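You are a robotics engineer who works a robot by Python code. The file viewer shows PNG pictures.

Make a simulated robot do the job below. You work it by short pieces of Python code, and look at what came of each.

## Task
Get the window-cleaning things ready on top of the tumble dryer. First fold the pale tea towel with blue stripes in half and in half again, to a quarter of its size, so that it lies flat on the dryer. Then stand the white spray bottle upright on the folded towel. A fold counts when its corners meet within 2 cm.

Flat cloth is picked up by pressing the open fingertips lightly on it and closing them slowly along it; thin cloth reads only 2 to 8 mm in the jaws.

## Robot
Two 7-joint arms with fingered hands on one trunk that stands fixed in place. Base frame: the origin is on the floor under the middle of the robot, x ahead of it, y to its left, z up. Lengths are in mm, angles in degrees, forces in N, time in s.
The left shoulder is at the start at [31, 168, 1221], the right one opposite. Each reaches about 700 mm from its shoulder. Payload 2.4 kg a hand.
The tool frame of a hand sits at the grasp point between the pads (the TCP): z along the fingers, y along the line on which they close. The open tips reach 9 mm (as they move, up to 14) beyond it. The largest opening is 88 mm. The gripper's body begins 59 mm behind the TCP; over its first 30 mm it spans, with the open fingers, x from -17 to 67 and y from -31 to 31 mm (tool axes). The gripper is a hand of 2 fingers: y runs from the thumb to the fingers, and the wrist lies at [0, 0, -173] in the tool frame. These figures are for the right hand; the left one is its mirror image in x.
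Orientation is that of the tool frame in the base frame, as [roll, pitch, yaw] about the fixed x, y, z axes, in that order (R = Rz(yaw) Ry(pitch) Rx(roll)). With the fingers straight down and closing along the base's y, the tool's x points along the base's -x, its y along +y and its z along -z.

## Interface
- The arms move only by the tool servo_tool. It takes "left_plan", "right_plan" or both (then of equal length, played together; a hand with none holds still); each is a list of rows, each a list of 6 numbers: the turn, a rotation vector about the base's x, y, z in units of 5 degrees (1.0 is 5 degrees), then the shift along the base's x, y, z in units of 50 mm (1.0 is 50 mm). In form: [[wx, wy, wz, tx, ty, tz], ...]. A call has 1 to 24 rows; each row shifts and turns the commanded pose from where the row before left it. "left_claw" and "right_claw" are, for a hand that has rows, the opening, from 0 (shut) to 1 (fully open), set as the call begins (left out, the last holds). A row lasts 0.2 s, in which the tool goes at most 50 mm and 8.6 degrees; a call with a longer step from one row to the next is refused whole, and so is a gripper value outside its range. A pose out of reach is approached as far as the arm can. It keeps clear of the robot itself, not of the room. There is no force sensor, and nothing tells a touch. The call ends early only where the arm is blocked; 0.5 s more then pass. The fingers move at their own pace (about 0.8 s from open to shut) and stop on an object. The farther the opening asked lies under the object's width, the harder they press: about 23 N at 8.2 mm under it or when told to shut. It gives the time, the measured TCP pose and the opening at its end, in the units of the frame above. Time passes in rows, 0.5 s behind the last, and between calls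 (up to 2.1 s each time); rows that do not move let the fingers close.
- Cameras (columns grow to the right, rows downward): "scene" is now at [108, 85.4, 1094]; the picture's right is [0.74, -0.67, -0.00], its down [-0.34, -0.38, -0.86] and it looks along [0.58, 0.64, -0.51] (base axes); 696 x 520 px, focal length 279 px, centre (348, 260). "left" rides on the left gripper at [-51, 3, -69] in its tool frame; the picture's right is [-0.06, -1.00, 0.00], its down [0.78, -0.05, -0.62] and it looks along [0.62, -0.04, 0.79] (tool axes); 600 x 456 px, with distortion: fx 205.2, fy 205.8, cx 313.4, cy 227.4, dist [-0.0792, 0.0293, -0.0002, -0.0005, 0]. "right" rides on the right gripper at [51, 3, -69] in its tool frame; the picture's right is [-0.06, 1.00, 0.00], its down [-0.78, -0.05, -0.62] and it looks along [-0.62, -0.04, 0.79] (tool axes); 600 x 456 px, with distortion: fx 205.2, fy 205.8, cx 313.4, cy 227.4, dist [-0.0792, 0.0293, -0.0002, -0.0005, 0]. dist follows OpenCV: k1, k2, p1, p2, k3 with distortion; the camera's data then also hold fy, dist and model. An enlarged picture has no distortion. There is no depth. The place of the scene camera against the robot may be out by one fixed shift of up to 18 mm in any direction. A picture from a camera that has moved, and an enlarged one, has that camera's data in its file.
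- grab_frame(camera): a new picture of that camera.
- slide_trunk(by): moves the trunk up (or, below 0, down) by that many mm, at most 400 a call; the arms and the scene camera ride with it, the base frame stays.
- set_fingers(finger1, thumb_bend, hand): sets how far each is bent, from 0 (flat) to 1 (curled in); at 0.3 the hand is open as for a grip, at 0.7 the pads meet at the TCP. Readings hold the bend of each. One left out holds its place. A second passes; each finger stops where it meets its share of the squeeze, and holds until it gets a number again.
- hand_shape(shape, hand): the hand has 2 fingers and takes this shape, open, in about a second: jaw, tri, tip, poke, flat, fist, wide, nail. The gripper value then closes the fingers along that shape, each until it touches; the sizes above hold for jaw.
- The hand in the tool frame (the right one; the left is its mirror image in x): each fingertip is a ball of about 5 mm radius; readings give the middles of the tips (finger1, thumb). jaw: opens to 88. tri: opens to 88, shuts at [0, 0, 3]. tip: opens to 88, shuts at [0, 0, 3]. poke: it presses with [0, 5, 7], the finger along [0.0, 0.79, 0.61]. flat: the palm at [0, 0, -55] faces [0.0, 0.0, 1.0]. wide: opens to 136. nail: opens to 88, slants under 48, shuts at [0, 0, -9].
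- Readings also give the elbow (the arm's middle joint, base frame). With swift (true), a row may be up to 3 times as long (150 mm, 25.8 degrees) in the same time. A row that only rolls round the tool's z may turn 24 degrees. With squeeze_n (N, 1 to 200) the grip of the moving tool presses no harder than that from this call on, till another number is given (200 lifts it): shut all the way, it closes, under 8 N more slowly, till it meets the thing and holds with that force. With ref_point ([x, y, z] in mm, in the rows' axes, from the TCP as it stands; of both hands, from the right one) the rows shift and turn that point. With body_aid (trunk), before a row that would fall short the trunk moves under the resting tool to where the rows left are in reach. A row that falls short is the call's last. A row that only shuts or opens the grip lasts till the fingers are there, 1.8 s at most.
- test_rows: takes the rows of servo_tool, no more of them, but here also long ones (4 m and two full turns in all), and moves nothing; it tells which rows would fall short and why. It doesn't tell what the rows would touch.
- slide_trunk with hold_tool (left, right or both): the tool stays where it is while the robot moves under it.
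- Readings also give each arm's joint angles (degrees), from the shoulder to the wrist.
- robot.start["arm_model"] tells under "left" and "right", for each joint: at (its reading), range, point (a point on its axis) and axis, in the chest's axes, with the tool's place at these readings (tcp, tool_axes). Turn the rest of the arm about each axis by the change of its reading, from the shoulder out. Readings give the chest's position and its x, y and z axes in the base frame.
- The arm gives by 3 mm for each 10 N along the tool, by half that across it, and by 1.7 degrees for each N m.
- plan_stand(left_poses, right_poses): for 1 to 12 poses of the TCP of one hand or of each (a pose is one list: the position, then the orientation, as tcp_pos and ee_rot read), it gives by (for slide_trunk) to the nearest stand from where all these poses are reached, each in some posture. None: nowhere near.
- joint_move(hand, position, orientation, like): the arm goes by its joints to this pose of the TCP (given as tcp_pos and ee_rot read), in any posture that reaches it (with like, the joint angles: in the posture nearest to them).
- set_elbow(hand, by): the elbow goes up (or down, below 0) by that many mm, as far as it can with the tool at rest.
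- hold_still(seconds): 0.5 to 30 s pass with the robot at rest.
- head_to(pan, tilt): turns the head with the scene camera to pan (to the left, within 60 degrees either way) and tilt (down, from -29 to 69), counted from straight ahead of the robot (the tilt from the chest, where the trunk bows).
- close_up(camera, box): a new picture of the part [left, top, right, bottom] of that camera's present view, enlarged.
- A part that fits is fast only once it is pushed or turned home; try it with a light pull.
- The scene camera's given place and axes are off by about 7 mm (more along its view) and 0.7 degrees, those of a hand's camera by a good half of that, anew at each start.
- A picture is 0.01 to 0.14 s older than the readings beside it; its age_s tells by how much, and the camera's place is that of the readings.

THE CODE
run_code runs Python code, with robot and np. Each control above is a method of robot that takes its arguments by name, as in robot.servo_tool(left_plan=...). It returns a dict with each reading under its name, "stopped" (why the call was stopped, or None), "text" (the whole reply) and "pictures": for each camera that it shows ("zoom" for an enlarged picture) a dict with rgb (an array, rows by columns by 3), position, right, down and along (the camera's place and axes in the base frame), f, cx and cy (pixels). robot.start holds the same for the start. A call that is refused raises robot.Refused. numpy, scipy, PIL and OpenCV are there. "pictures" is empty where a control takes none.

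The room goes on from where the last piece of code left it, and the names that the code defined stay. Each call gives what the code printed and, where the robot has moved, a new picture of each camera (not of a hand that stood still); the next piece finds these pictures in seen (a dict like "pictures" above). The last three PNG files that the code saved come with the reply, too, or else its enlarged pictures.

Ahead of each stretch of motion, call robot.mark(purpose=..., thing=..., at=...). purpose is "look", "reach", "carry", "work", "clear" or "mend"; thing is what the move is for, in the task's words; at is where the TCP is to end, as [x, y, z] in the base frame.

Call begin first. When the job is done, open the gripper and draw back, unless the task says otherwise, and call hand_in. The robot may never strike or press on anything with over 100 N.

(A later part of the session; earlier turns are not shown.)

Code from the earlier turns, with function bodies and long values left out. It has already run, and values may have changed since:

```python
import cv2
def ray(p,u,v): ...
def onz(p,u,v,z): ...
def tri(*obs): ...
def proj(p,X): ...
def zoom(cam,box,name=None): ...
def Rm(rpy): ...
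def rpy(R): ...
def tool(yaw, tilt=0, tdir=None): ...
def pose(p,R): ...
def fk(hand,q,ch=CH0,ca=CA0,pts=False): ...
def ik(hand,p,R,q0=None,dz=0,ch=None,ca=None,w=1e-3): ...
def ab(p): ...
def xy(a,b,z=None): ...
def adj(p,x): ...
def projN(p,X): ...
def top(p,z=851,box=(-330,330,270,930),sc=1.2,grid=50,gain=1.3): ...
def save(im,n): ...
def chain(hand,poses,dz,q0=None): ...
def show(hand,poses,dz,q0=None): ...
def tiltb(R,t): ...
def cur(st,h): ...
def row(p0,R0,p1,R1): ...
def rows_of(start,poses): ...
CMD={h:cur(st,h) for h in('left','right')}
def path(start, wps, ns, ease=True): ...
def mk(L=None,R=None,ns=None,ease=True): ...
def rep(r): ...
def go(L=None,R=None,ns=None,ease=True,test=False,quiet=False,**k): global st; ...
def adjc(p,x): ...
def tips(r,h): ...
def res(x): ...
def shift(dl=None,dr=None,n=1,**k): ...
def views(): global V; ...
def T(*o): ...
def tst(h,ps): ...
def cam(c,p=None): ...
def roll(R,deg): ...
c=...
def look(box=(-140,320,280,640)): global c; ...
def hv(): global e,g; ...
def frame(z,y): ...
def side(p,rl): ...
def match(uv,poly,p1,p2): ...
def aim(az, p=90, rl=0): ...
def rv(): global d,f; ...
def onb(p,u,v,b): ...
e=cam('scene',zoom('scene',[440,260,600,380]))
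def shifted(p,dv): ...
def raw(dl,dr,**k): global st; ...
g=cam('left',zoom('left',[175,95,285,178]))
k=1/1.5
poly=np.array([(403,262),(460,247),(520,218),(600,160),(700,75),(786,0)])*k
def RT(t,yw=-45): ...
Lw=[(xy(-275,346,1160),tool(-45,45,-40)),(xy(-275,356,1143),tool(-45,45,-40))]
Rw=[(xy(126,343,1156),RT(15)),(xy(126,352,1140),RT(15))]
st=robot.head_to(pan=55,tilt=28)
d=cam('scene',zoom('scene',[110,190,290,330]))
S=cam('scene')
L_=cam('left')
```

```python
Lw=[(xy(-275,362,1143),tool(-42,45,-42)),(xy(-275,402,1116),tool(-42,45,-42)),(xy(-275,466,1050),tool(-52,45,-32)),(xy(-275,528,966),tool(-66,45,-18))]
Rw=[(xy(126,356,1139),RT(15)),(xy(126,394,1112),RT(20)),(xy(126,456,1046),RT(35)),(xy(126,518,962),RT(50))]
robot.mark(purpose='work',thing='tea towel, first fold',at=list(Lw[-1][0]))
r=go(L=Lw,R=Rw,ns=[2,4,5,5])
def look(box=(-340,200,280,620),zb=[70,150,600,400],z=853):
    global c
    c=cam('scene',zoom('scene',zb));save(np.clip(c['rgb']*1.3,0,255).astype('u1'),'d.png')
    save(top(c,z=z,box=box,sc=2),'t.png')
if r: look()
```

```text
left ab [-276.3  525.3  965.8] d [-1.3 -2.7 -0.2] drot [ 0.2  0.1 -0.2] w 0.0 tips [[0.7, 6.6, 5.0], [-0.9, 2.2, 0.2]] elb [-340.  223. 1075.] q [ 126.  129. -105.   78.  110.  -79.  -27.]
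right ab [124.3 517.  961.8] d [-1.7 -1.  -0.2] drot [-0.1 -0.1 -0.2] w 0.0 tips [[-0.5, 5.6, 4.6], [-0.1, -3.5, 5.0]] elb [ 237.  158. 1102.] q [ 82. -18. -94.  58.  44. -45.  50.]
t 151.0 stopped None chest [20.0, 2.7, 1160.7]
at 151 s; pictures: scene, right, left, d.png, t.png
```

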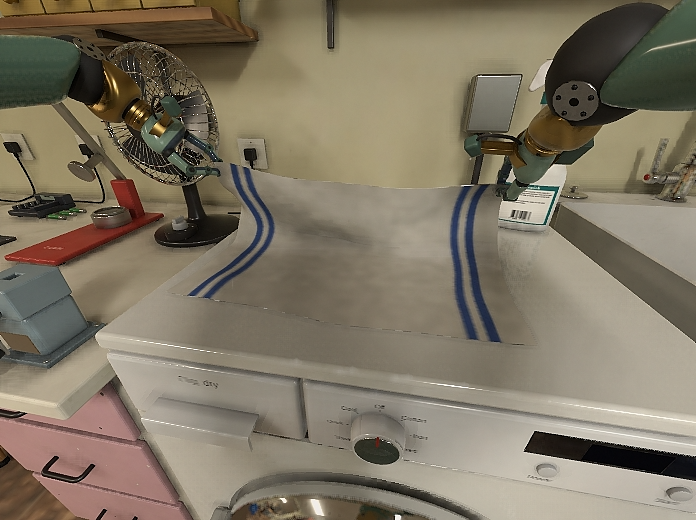

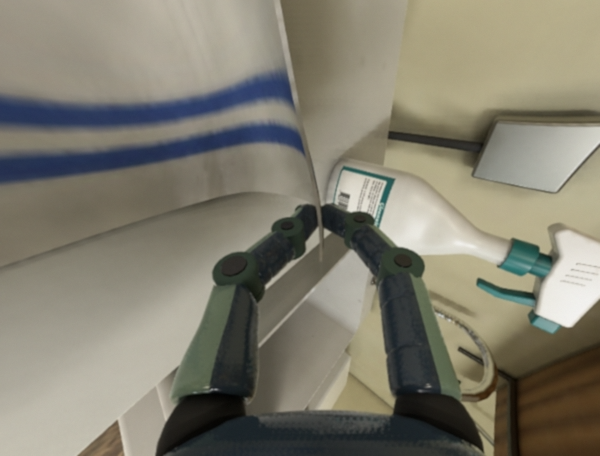

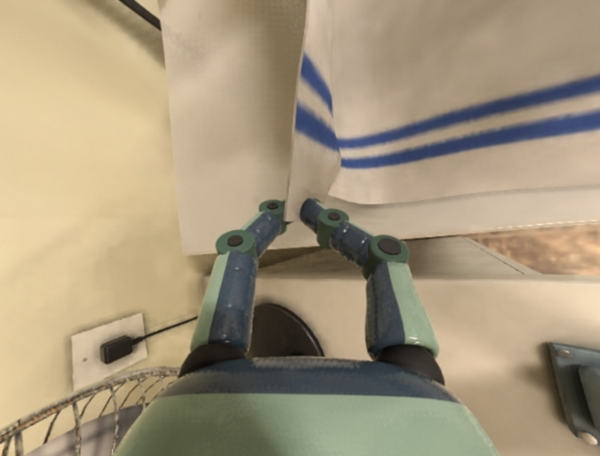

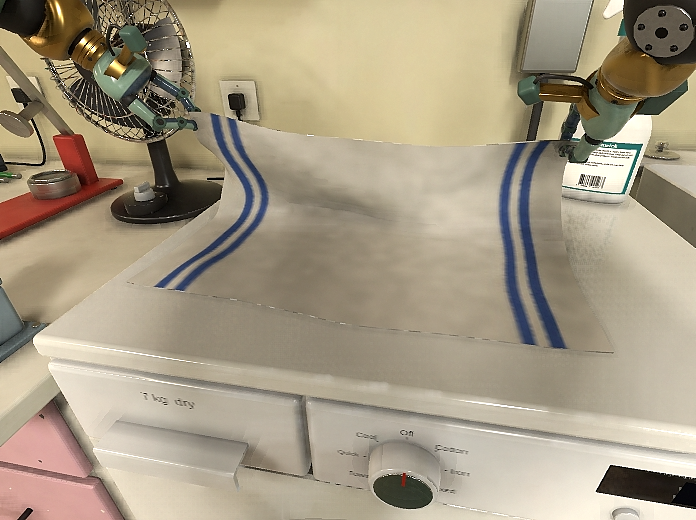

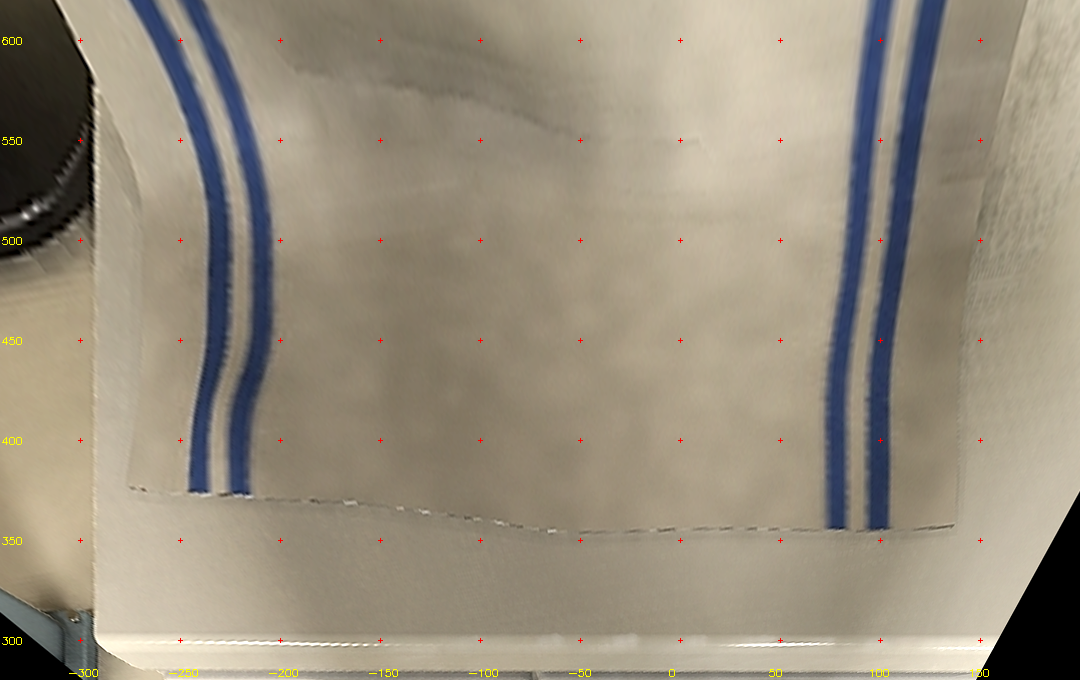

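```python
Lw=[(xy(-274,478,920),tool(-80,45,-8)),(xy(-274,432,914),tool(-88,45,-2))]
Rw=[(xy(126,460,916),RT(46)),(xy(126,410,912),RT(42))]
robot.mark(purpose='work',thing='tea towel, first fold',at=list(Lw[-1][0]))
r=go(L=Lw,R=Rw,ns=[4,5])
if r: look()
```

```text
left ab [-276.3  429.1  913.5] d [-2.3 -2.9 -0.5] drot [-0.1 -0.1  0.1] w 0.0 tips [[0.7, 6.6, 5.0], [-0.9, 2.2, 0.2]] elb [-363.  111. 1138.] q [  97.  147. -116.  106.  127.  -40.  -66.]
right ab [125.4 408.5 912.3] d [-0.6 -1.5  0.3] drot [ 0.  -0.  -0.1] w 0.0 tips [[-0.5, 5.6, 4.6], [0.0, -2.3, 4.3]] elb [ 300.  113. 1078.] q [ 77.  -2. -98.  92.  36. -60.  64.]
t 154.3 stopped None chest [18.6, 2.3, 1163.7]
at 154 s; pictures: scene, right, left, d.png, t.png
```

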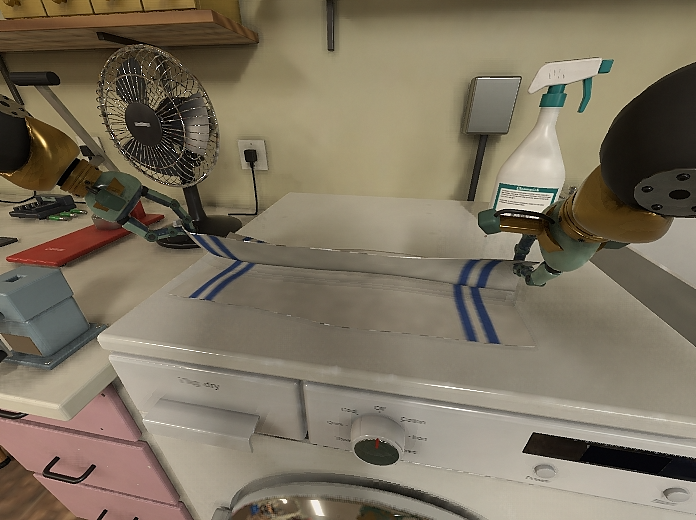

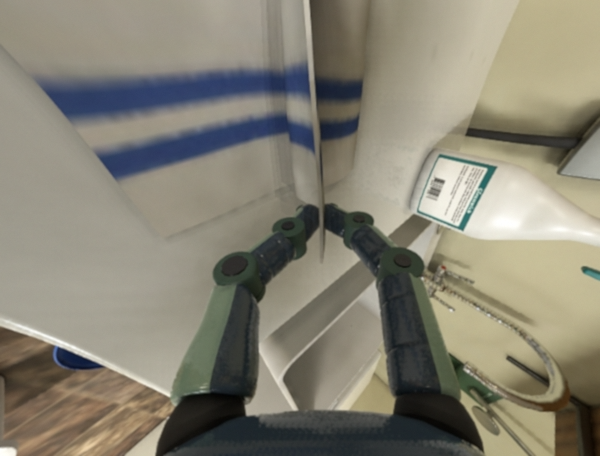

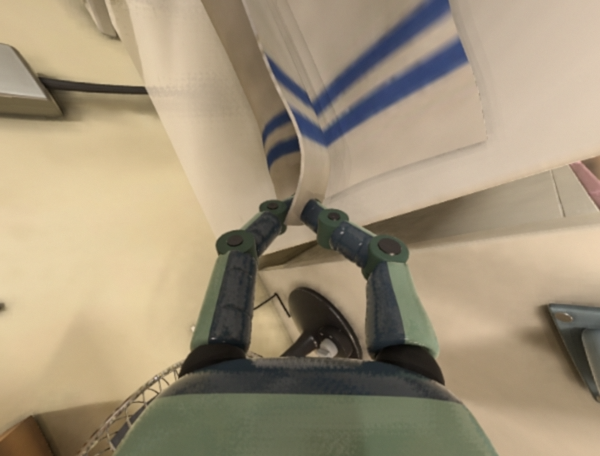

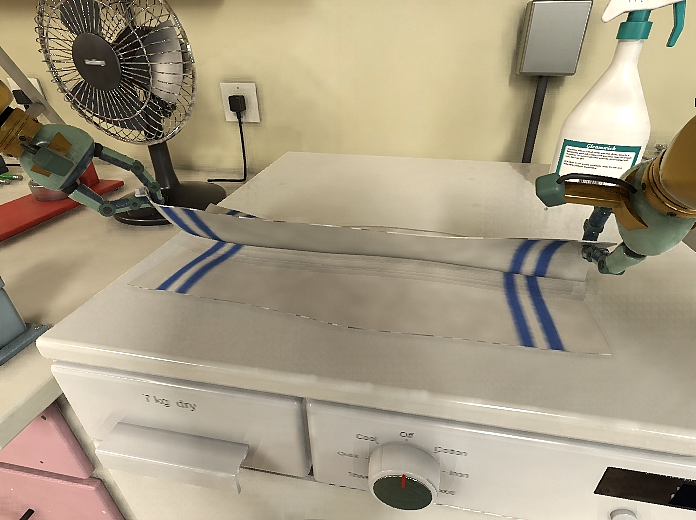

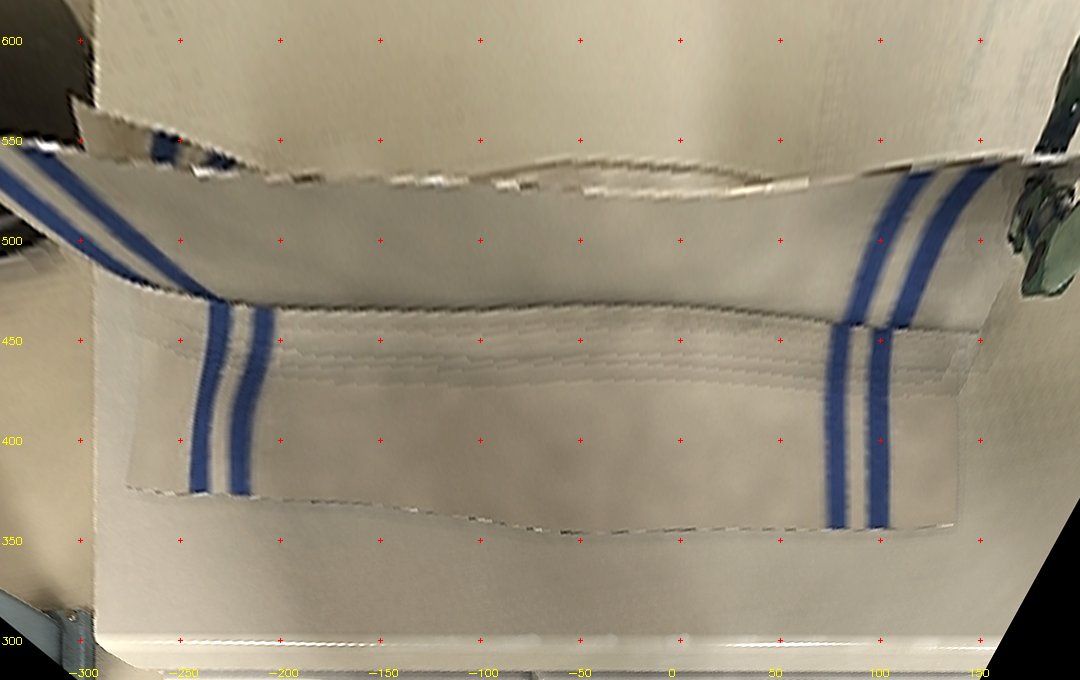

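```python
Lw=[(xy(-272,398,871),tool(-90,45,0))]
Rw=[(xy(126,377,868),RT(42))]
robot.mark(purpose='work',thing='tea towel, first fold',at=list(Lw[-1][0]))
r=go(L=Lw,R=Rw,ns=[6])
def hv(bl=[150,80,470,320],br=[150,80,470,320]):
    global g,e
    g=cam('left',zoom('left',bl));e=cam('right',zoom('right',br));save(np.hstack([g['rgb'],e['rgb']]),'h.png')
if r: look();hv()
```

```text
left ab [-271.9  395.2  871.2] d [ 0.1 -2.8  0.2] drot [ 0.  -0.2  0.2] w 0.0 tips [[-0.1, 4.5, 6.2], [-0.9, 2.2, 0.2]] elb [-363.  112. 1152.] q [  92.  147. -128.  107.  142.  -28.  -88.]
right ab [124.9 375.1 869.5] d [-1.1 -1.9  1.5] drot [ 0.  -0.  -0.1] w 0.0 tips [[-0.5, 5.6, 4.6], [0.0, -2.3, 4.3]] elb [ 312.   96. 1054.] q [  72.    2. -103.   97.   27.  -59.   69.]
t 156.0 stopped None chest [18.3, 3.2, 1162.5]
at 156 s; pictures: scene, right, left, d.png, t.png, h.png
```

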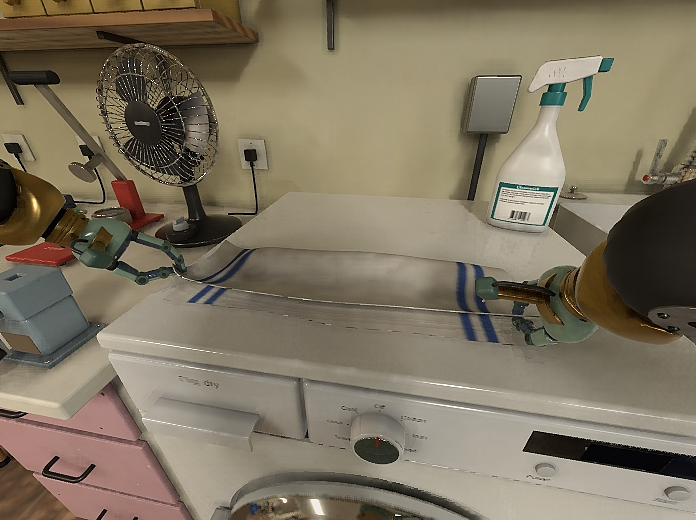

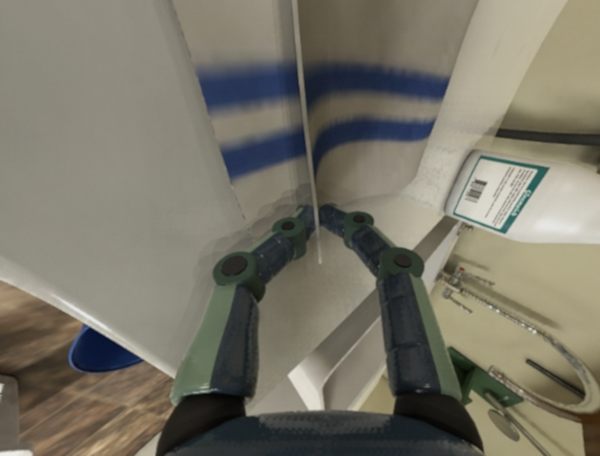

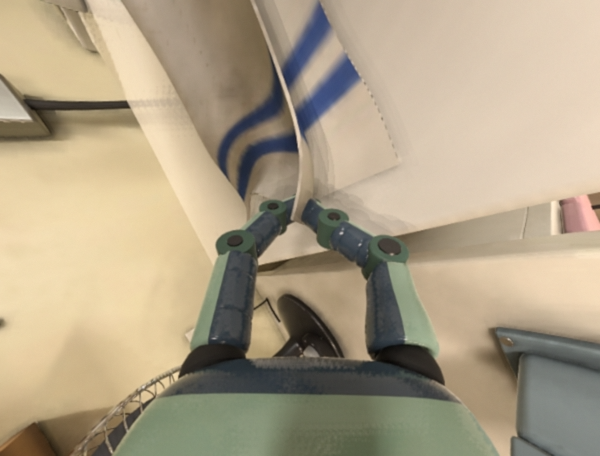

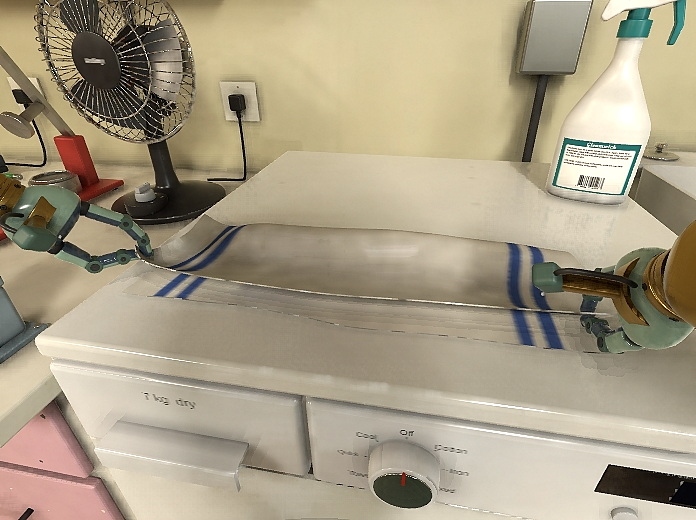

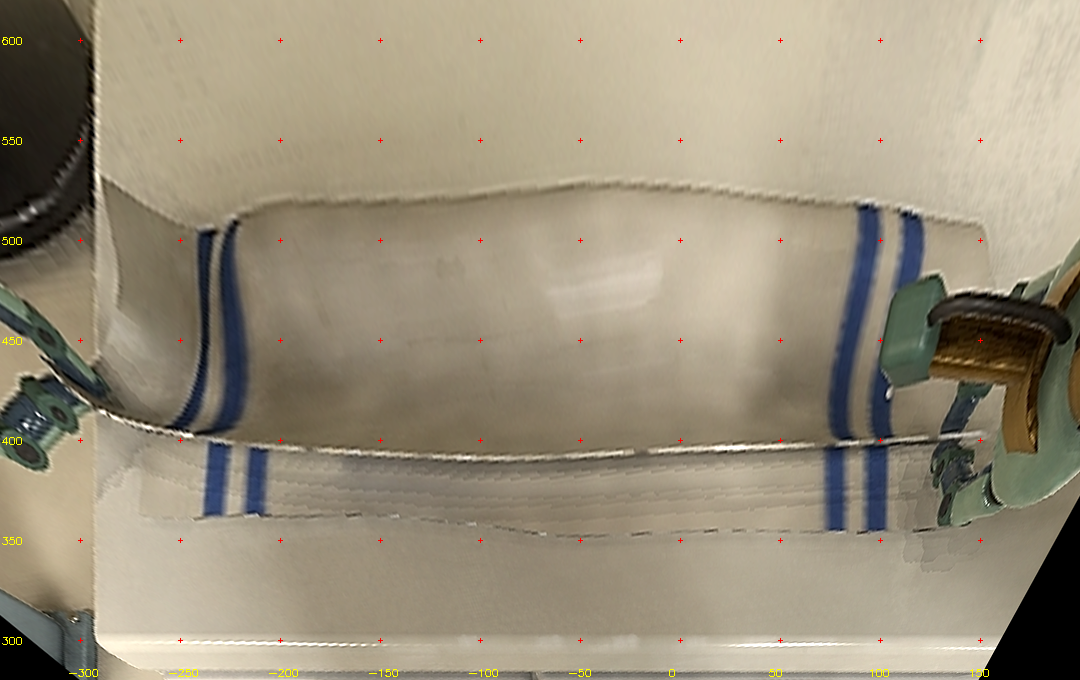

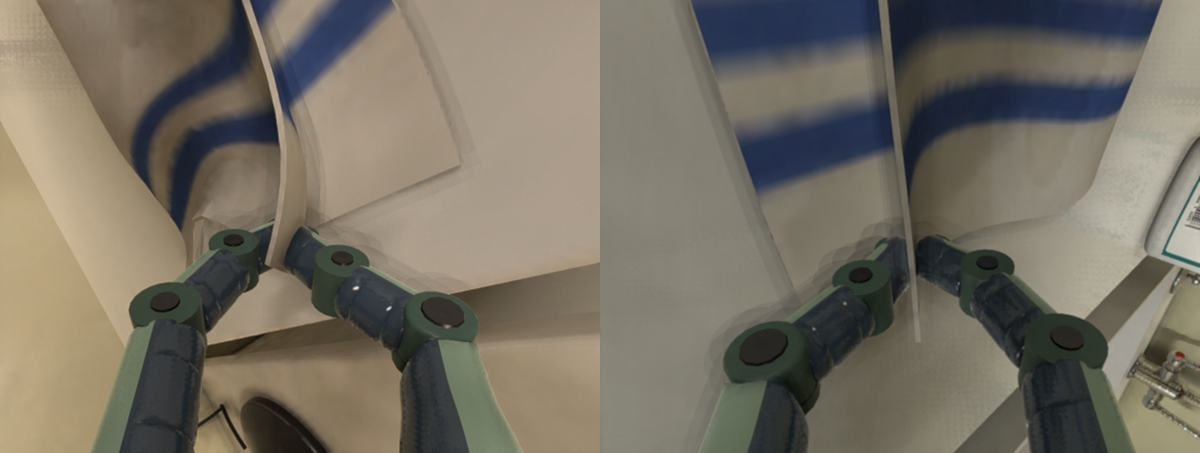

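```python
print(CMD)
rep(st)
```

```text
{'left': (array([ 89.1, 473.8, 871. ]), array([[-0. ,  0.7,  0.7],
       [ 1. ,  0. ,  0. ],
       [-0. ,  0.7, -0.7]])), 'right': (array([355.7, 177.5, 868. ]), array([[-0.7,  0.5,  0.5],
       [ 0.7,  0.5,  0.5],
       [-0. ,  0.7, -0.7]]))}
left ab [-271.9  395.2  871.2] d [ 0.1 -2.8  0.2] drot [ 0.  -0.2  0.2] w 0.0 tips [[-0.1, 4.5, 6.2], [-0.9, 2.2, 0.2]] elb [-363.  112. 1152.] q [  92.  147. -128.  107.  142.  -28.  -88.]
right ab [124.9 375.1 869.5] d [-1.1 -1.9  1.5] drot [ 0.  -0.  -0.1] w 0.0 tips [[-0.5, 5.6, 4.6], [0.0, -2.3, 4.3]] elb [ 312.   96. 1054.] q [  72.    2. -103.   97.   27.  -59.   69.]
t 156.0 stopped None chest [18.3, 3.2, 1162.5]
at 156 s; pictures: none, as the robot has not moved
```

```python
look(); hv()
```

```text
at 156 s; pictures: d.png, t.png, h.png
```

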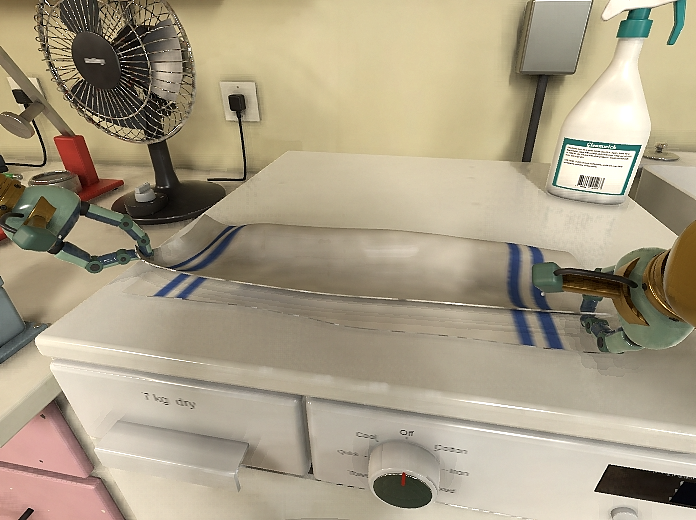

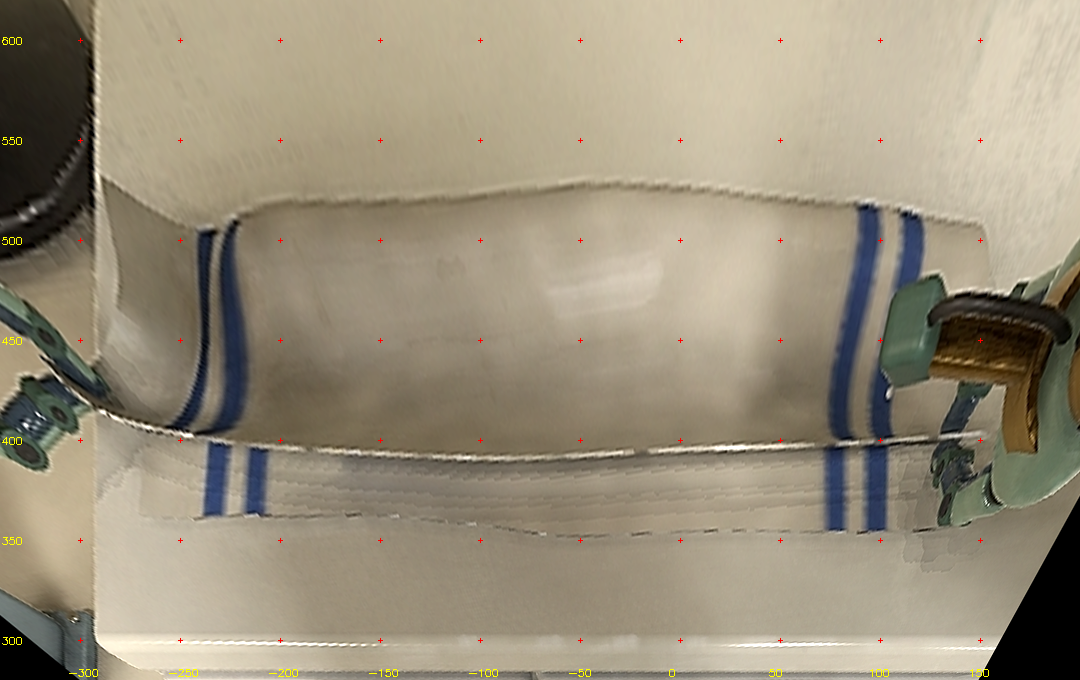

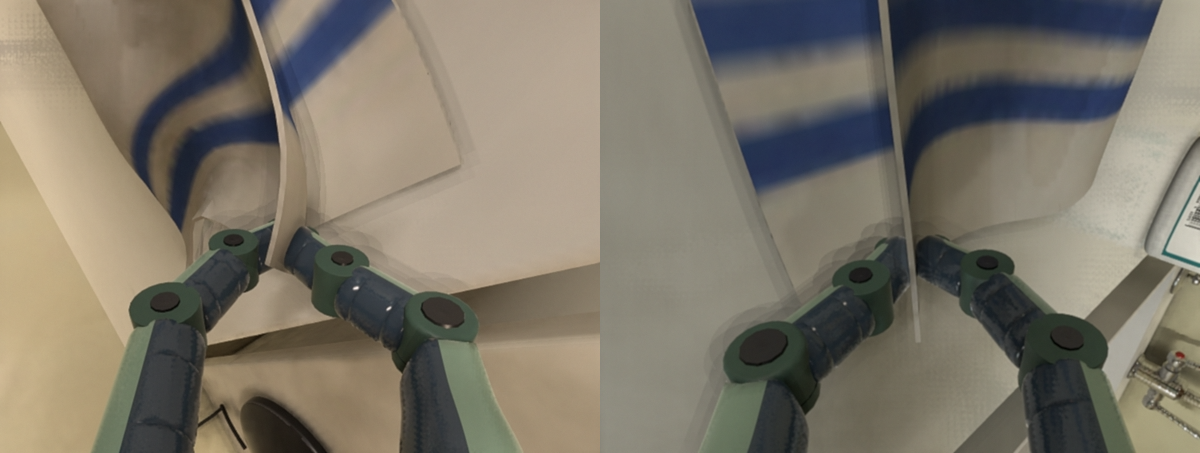

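```python
c1=cam('scene',zoom('scene',[150,290,290,395]))
g1=cam('left',zoom('left',[190,60,430,240]))
save(np.clip(c1['rgb']*1.3,0,255).astype('u1'),'c1.png');save(np.clip(g1['rgb']*1.3,0,255).astype('u1'),'g1.png')
gf=cam('left',robot.grab_frame(camera='left')['pictures']['left'])
save(cv2.resize(np.clip(gf['rgb']*1.3,0,255).astype('u1'),None,fx=2,fy=2,interpolation=cv2.INTER_CUBIC),'gf.png')
print(ab(c1['position']),ab(g1['position']),c1['rgb'].shape,g1['rgb'].shape)
```

```text
[  -8.9  134.3 1052.5] [-273.   324.5  924.3] (520, 696, 3) (453, 600, 3)
at 156 s; pictures: c1.png, g1.png, gf.png
```

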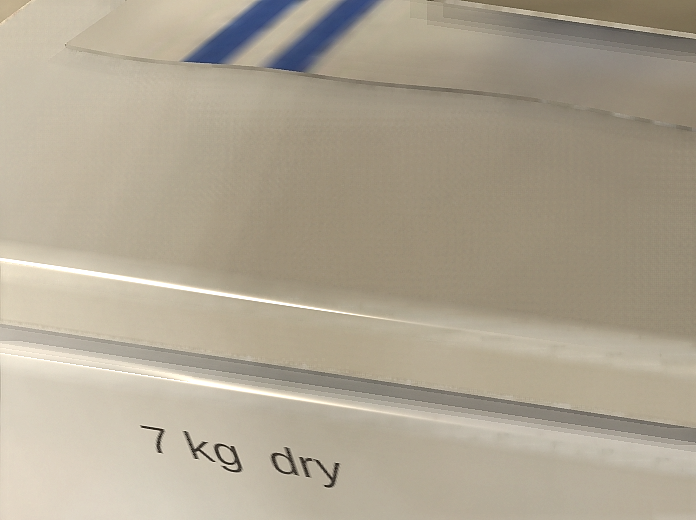

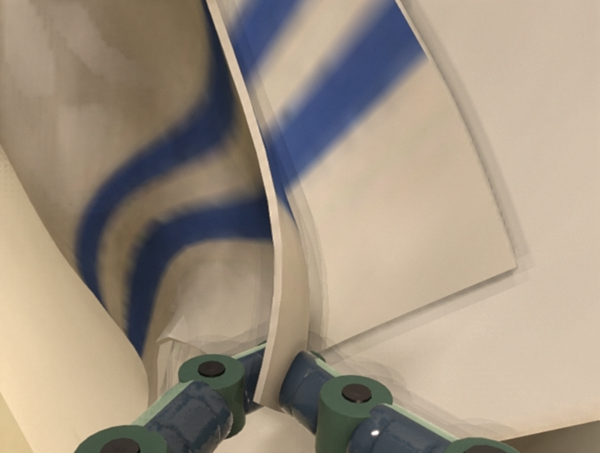

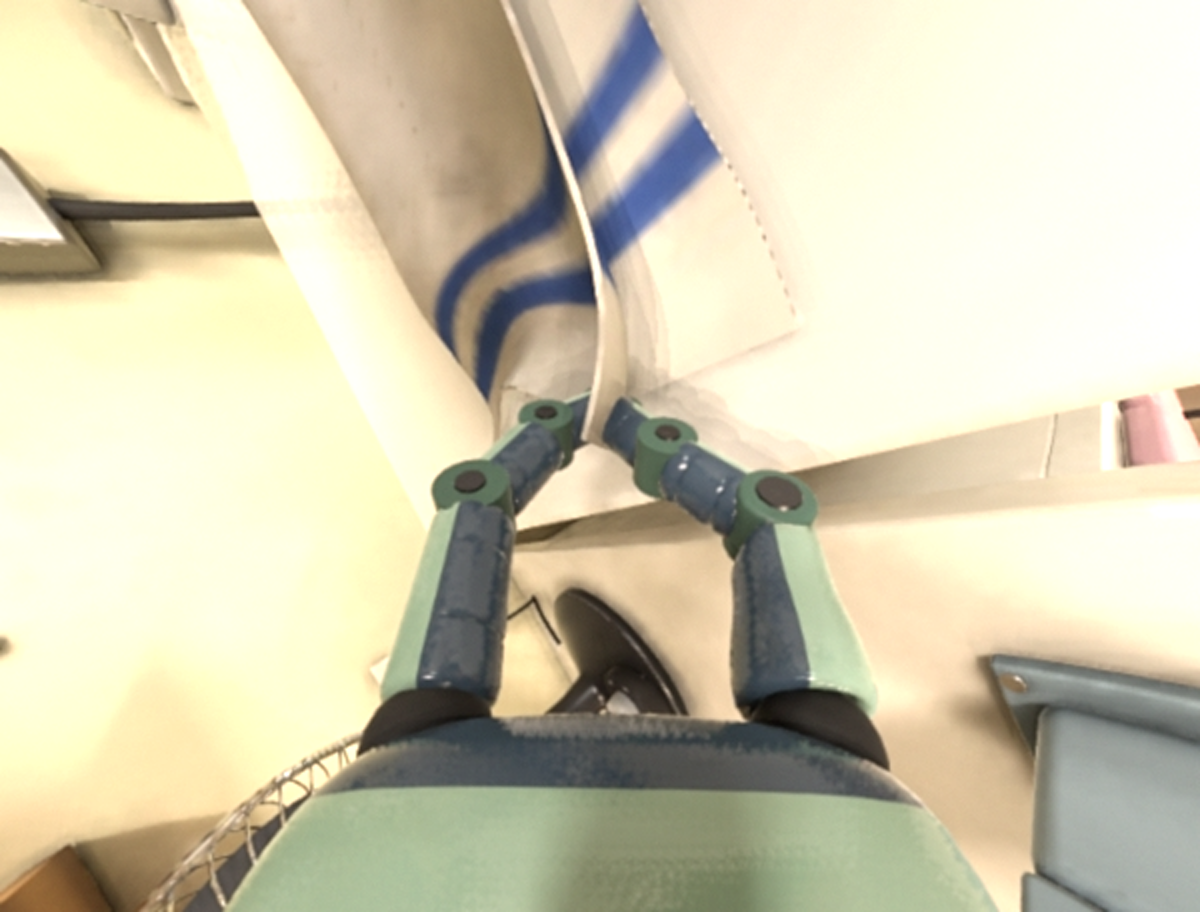

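```python
c1=cam('scene',zoom('scene',[150,225,280,322]))
save(cv2.resize(np.clip(c1['rgb']*1.3,0,255).astype('u1'),None,fx=1.5,fy=1.5,interpolation=cv2.INTER_CUBIC),'c1.png')
g2=cam('left',zoom('left',[200,120,330,240]))
save(cv2.resize(np.clip(g2['rgb']*1.4,0,255).astype('u1'),None,fx=1.5,fy=1.5,interpolation=cv2.INTER_CUBIC),'g2.png')
print(ab(onz(g1,515,267,852)),ab(onz(g1,330,345,852)),g2['rgb'].shape)
```

```text
[-271.8  361.2  852. ] [-268.   405.2  852. ] (453, 600, 3)
at 156 s; pictures: c1.png, g2.png
```

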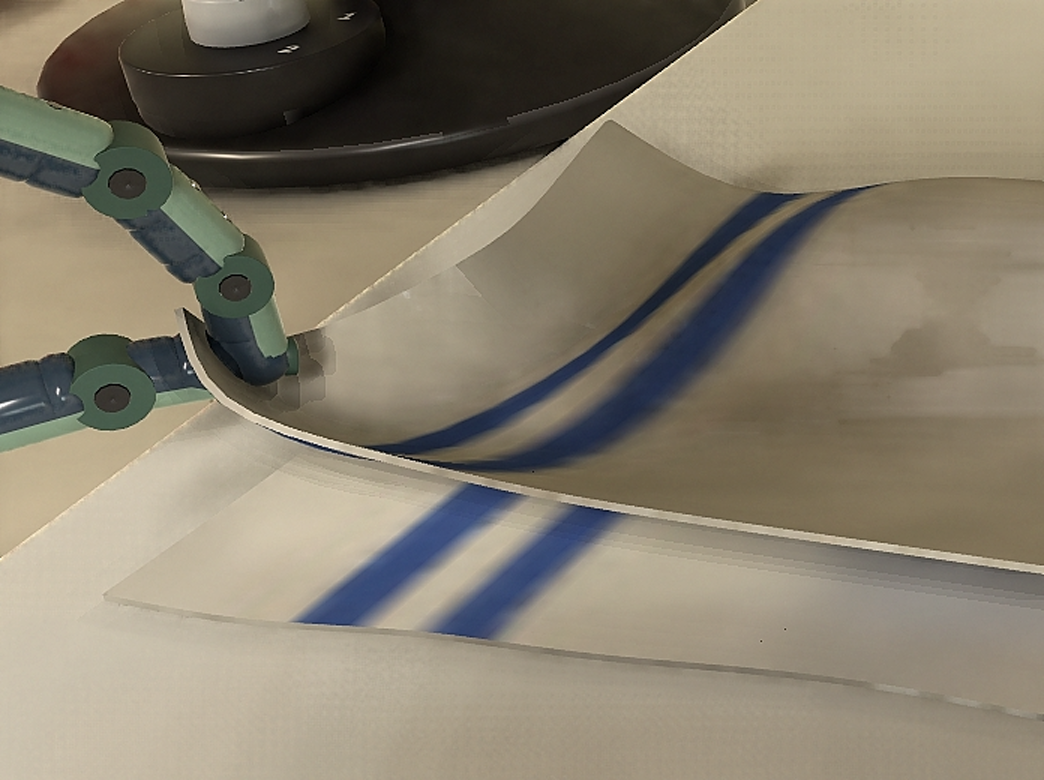

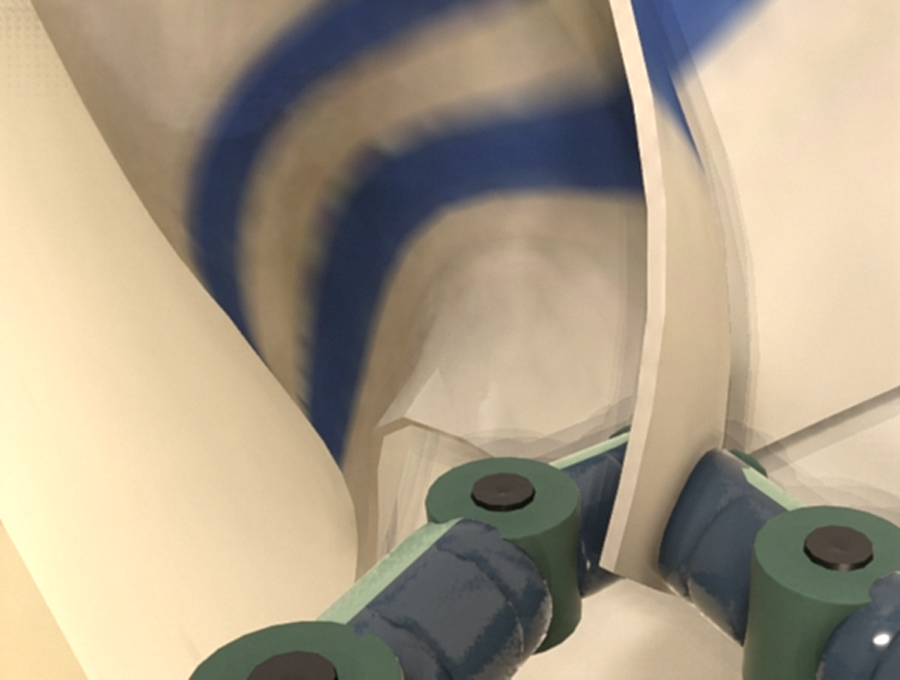

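```python
k=1/1.5
print('top corner',T((c1,183*k,308*k),(g2,608*k,567*k)))
print('kink',T((c1,458*k,263*k),(g2,385*k,425*k)))
poly=np.array([(640,198),(520,190),(470,198),(430,220),(400,260),(375,310),(355,400),(343,465)])*k
for uv in [(400,442),(480,412),(540,380),(600,340),(650,297),(700,250),(735,215),(760,192)]:
    print(uv,match((uv[0]*k,uv[1]*k),poly,c1,g2))
print('lower corner',T((c1,104*k,597*k),(g1,515,267)))
print('lower stripe',T((c1,297*k,621*k),(g1,425,55)))
for z in (855,860,865,870,875,880): print(z,ab(onz(c1,610*k,120*k,z)),ab(onz(c1,760*k,192*k,z)))
```

```text
top corner (array([-272.1,  394.5,  882.8]), [0.8, 0.8])
kink (array([-249.4,  427.9,  876.4]), [0.3, 0.3])
(400, 442) (array([-244.9,  399.2,  859.4]), [0.0, 0.0])
(480, 412) (array([-238.4,  410.2,  858.8]), [0.1, 0.1])
(540, 380) (array([-233.3,  419.5,  859.9]), [0.0, 0.0])
(600, 340) (array([-230.2,  432.7,  860.4]), [0.0, 0.0])
(650, 297) (array([-230.4,  449. ,  859.9]), [0.0, 0.0])
(700, 250) (array([-233.5,  471. ,  857.6]), [0.0, 0.0])
(735, 215) (array([-236.5,  489.2,  855.5]), [0.0, 0.0])
(760, 192) (array([-237.2,  500. ,  854.1]), [0.9, 0.9])
lower corner (array([-271.4,  362.7,  851.2]), [1.1, 1.1])
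lower stripe (array([-238.7,  361.6,  851.6]), [1.3, 1.3])
855 [-285.3  527.   855. ] [-237.3  500.4  855. ]
860 [-278.3  517.   860. ] [-231.5  491.1  860. ]
865 [-271.3  507.1  865. ] [-225.7  481.8  865. ]
870 [-264.3  497.2  870. ] [-219.9  472.6  870. ]
875 [-257.3  487.2  875. ] [-214.2  463.3  875. ]
880 [-250.3  477.3  880. ] [-208.4  454.   880. ]
at 156 s; pictures: none, as the robot has not moved
```

```python
robot.mark(purpose='mend',thing='pale tea towel with blue stripes',at=list(xy(-262,428,950)))
go(L=[(xy(-262,428,950),CMD['left'][1])],ns=[6])
look();hv(bl=[100,40,500,340])
```

```text
left ab [-261.8  424.5  950.3] d [ 0.2 -3.5  0.3] drot [ 0.  -0.1  0.1] w 0.0 tips [[-0.1, 4.5, 6.2], [-0.9, 2.2, 0.2]] elb [-358.  120. 1204.] q [  79.  146. -111.  114.  144.  -30.  -76.]
right ab [125.2 375.5 869.7] d [-0.8 -1.5  1.7] drot [ 0.  -0.  -0.1] w 0.0 tips [[-0.5, 5.6, 4.6], [0.0, -2.3, 4.3]] elb [ 311.   96. 1055.] q [  72.    2. -103.   97.   27.  -59.   69.]
t 157.7 stopped None chest [18.4, 3.3, 1162.4]
at 158 s; pictures: scene, left, d.png, t.png, h.png
```

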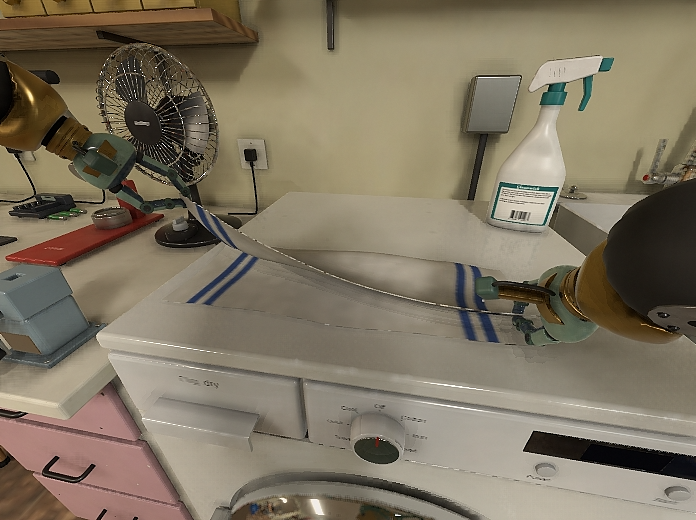

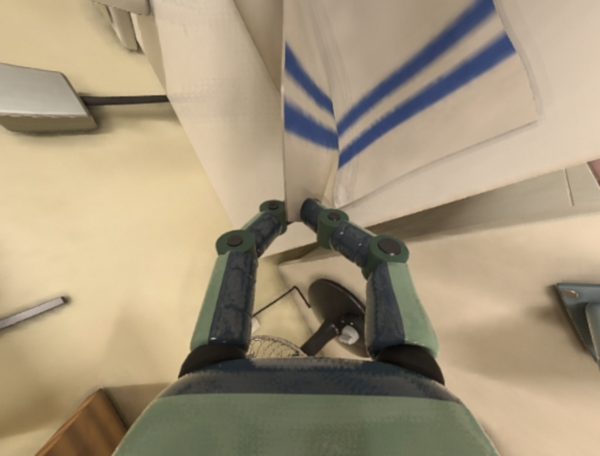

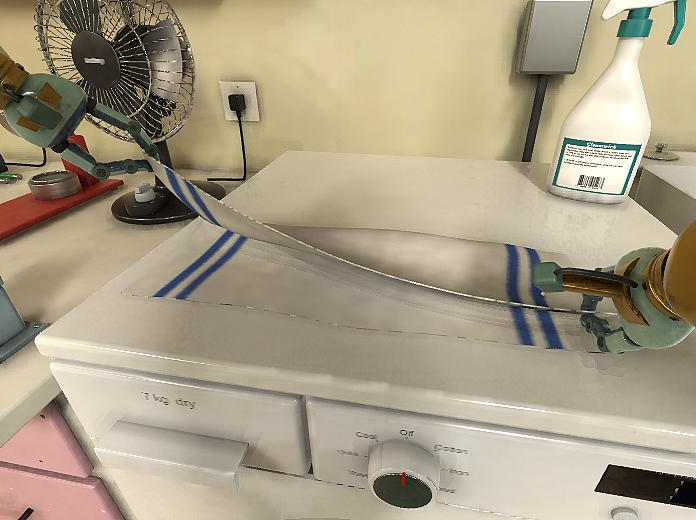

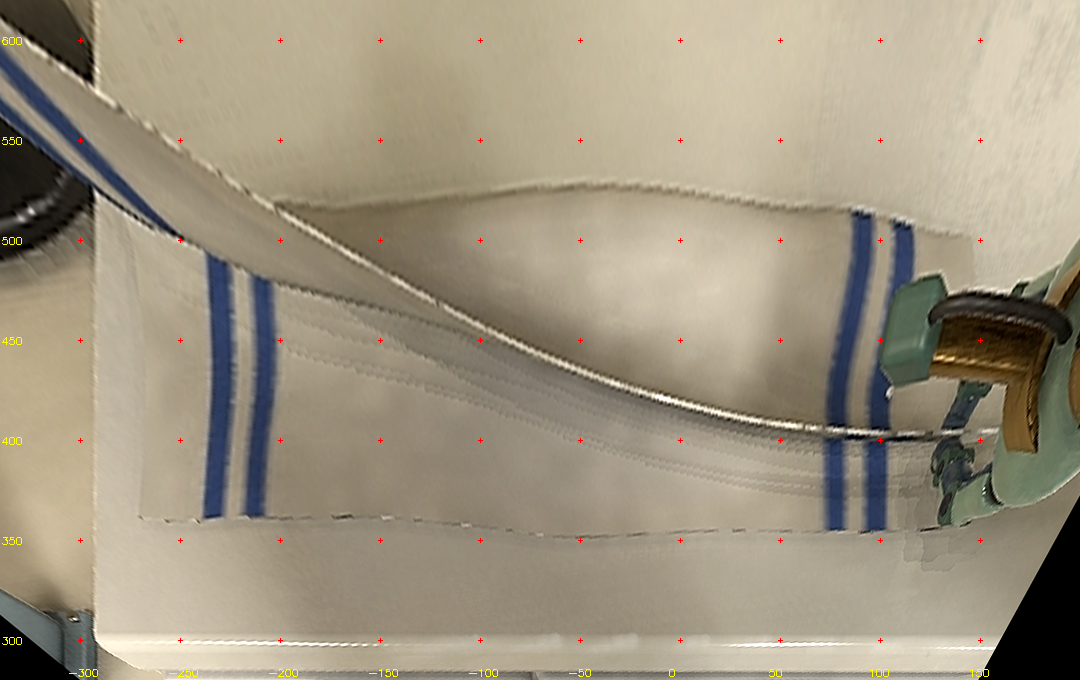

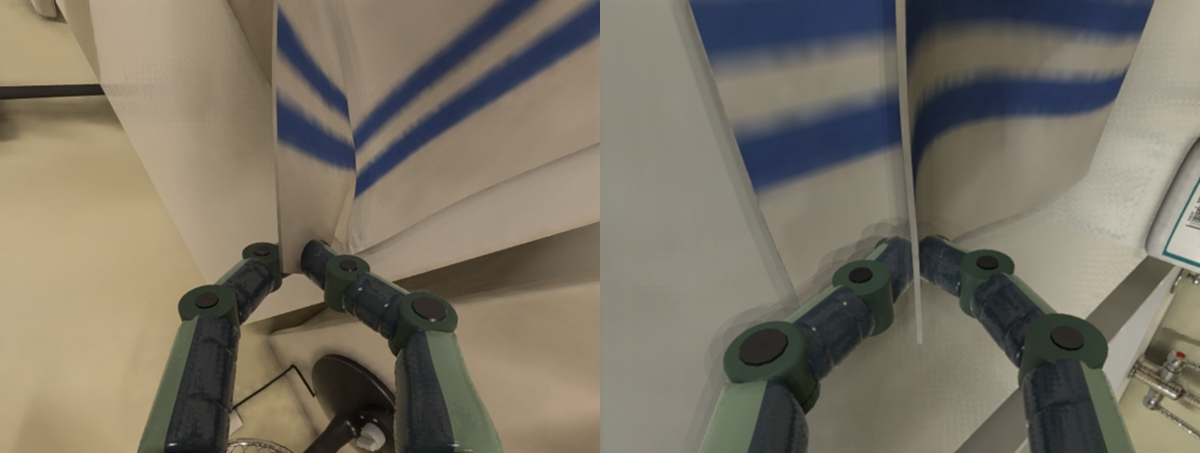

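```python
c1=cam('scene',zoom('scene',[165,185,305,290]))
save(cv2.resize(np.clip(c1['rgb']*1.3,0,255).astype('u1'),None,fx=1.5,fy=1.5,interpolation=cv2.INTER_CUBIC),'c1.png')
g2=cam('left',zoom('left',[240,80,440,240]))
save(cv2.resize(np.clip(g2['rgb']*1.4,0,255).astype('u1'),None,fx=1.5,fy=1.5,interpolation=cv2.INTER_CUBIC),'g2.png')
```

```text
at 158 s; pictures: c1.png, g2.png
```

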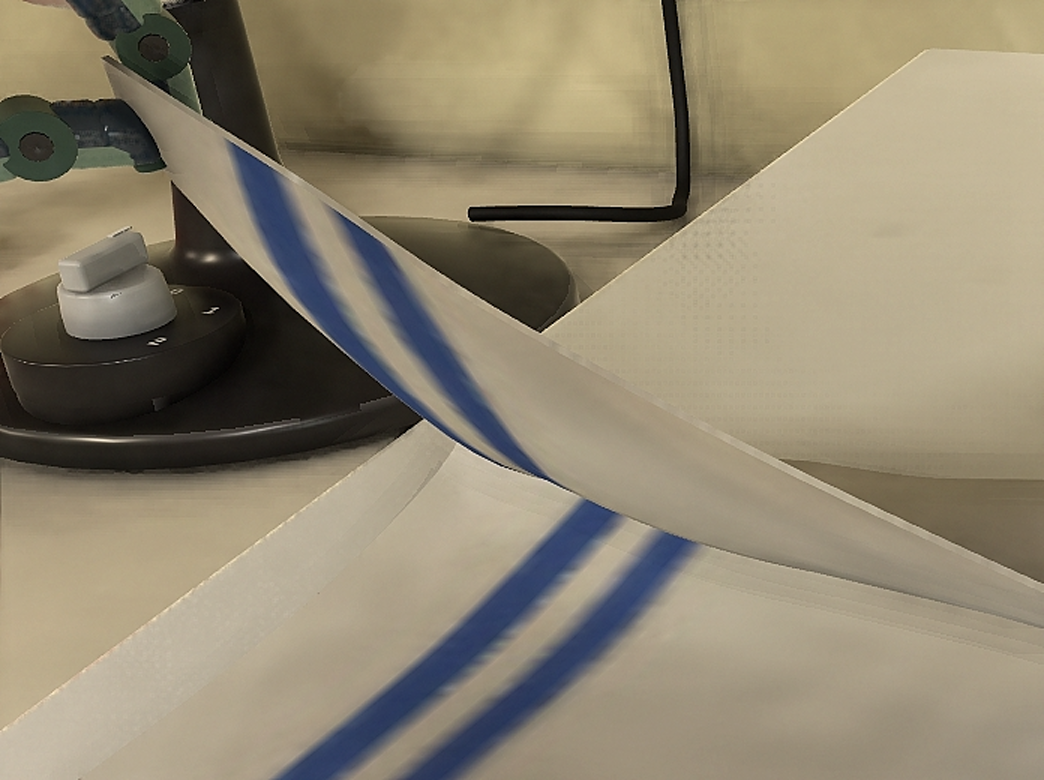

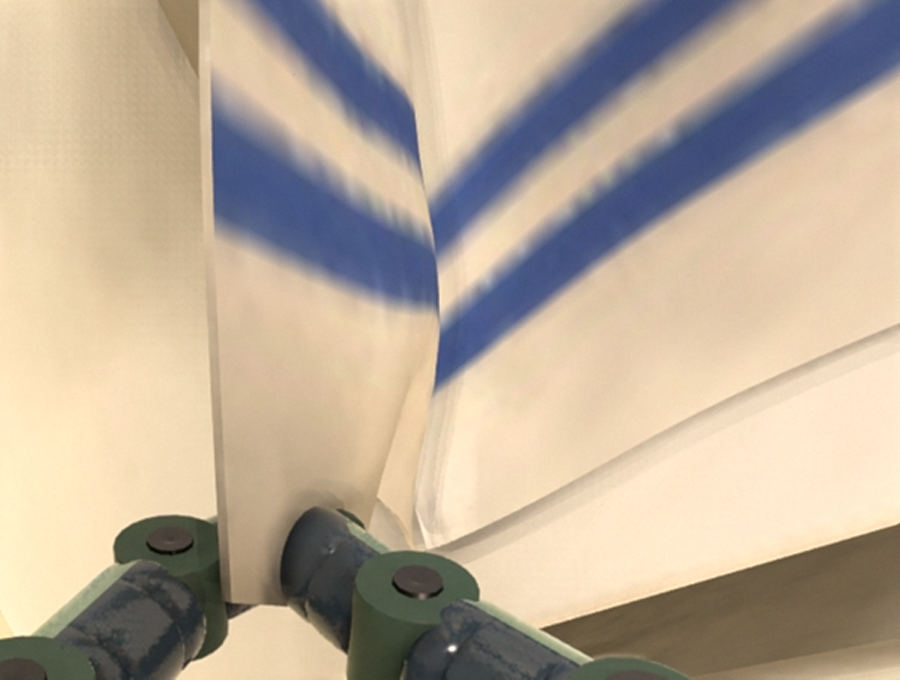

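```python
k=1/1.5
print('corner',T((c1,105*k,60*k),(g2,227*k,602*k)))
print('stripe at edge',T((c1,226*k,138*k),(g2,215*k,217*k)))
poly=np.array([(215,217),(260,243),(310,270),(360,293),(400,306),(438,312)])*k
for uv in [(240,185),(262,240),(290,288),(330,335),(370,375)]:
    print(uv,match((uv[0]*k,uv[1]*k),poly,c1,g2))
poly=np.array([(212,70),(260,125),(310,172),(360,212),(400,235),(433,252)])*k
for uv in [(270,165),(300,235),(335,310),(380,368),(430,420)]:
    print('in',uv,match((uv[0]*k,uv[1]*k),poly,c1,g2))
poly=np.array([(900,325),(750,385),(600,470),(500,520),(430,548)])*k
for uv in [(200,700),(320,590),(390,520),(430,480),(455,445)]:
    print('low edge',uv,match((uv[0]*k,uv[1]*k),poly,c1,g2))
for uv in [(430,548),(415,510),(378,497),(435,390)]:
    print(uv,[ab(onz(g2,uv[0]*k,uv[1]*k,z)) for z in (853,865,880)])
```

```text
corner (array([-261.4,  425. ,  962.9]), [0.4, 0.4])
stripe at edge (array([-231.7,  409.8,  955.8]), [1.0, 1.0])
(240, 185) (array([-233.2,  412.9,  948.2]), [0.0, 0.0])
(262, 240) (array([-235.8,  417.8,  937.3]), [0.0, 0.0])
(290, 288) (array([-236.9,  422.7,  927.1]), [0.0, 0.0])
(330, 335) (array([-236.6,  429. ,  916.2]), [0.0, 0.0])
(370, 375) (array([-235.5,  435.1,  906.3]), [0.0, 0.0])
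in (270, 165) (array([-222. ,  405.2,  953.3]), [1.3, 1.3])
in (300, 235) (array([-224.3,  412. ,  940.9]), [0.0, 0.0])
in (335, 310) (array([-228. ,  420.5,  924.7]), [0.0, 0.0])
in (380, 368) (array([-227.8,  427.8,  911.2]), [0.0, 0.0])
in (430, 420) (array([-226.4,  435.7,  898. ]), [0.0, 0.0])
low edge (200, 700) (array([-269.2,  412.9,  849.2]), [0.0, 0.0])
low edge (320, 590) (array([-270.6,  451.7,  850.3]), [0.1, 0.1])
low edge (390, 520) (array([-271.4,  477.8,  852.3]), [0.1, 0.1])
low edge (430, 480) (array([-271.2,  493.2,  854.1]), [0.0, 0.0])
low edge (455, 445) (array([-270.6,  503.3,  857.7]), [0.0, 0.0])
(430, 548) [array([-270.8,  509.6,  853. ]), array([-270.1,  497.2,  865. ]), array([-269.4,  481.6,  880. ])]
(415, 510) [array([-260.3,  508.3,  853. ]), array([-260.5,  496. ,  865. ]), array([-260.8,  480.6,  880. ])]
(378, 497) [array([-252.7,  518.5,  853. ]), array([-253.5,  505.4,  865. ]), array([-254.5,  489. ,  880. ])]
(435, 390) [array([-238.1,  484.9,  853. ]), array([-240. ,  474.4,  865. ]), array([-242.5,  461.3,  880. ])]
at 158 s; pictures: none, as the robot has not moved
```

```python
RL=CMD['left'][1]
robot.mark(purpose='work',thing='pale tea towel with blue stripes',at=list(xy(-264,378,871)))
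go(L=[(xy(-263,403,918),RL),(xy(-264,378,871),RL)],ns=[4,5])
look();hv()
```

```text
left ab [-265.   375.5  870.8] d [-1.  -2.5 -0.2] drot [-0.1 -0.1  0.1] w 0.0 tips [[-0.1, 4.5, 6.2], [0.1, 1.9, -0.5]] elb [-360.  105. 1168.] q [  86.  148. -130.  112.  152.  -24.  -98.]
right ab [125.2 375.4 869.8] d [-0.8 -1.6  1.8] drot [ 0.  -0.  -0.1] w 0.0 tips [[-0.5, 5.6, 4.6], [0.0, -2.3, 4.3]] elb [ 311.   97. 1053.] q [  72.    2. -103.   97.   27.  -59.   69.]
t 159.9 stopped None chest [18.9, 1.0, 1158.5]
at 160 s; pictures: scene, left, d.png, t.png, h.png
```

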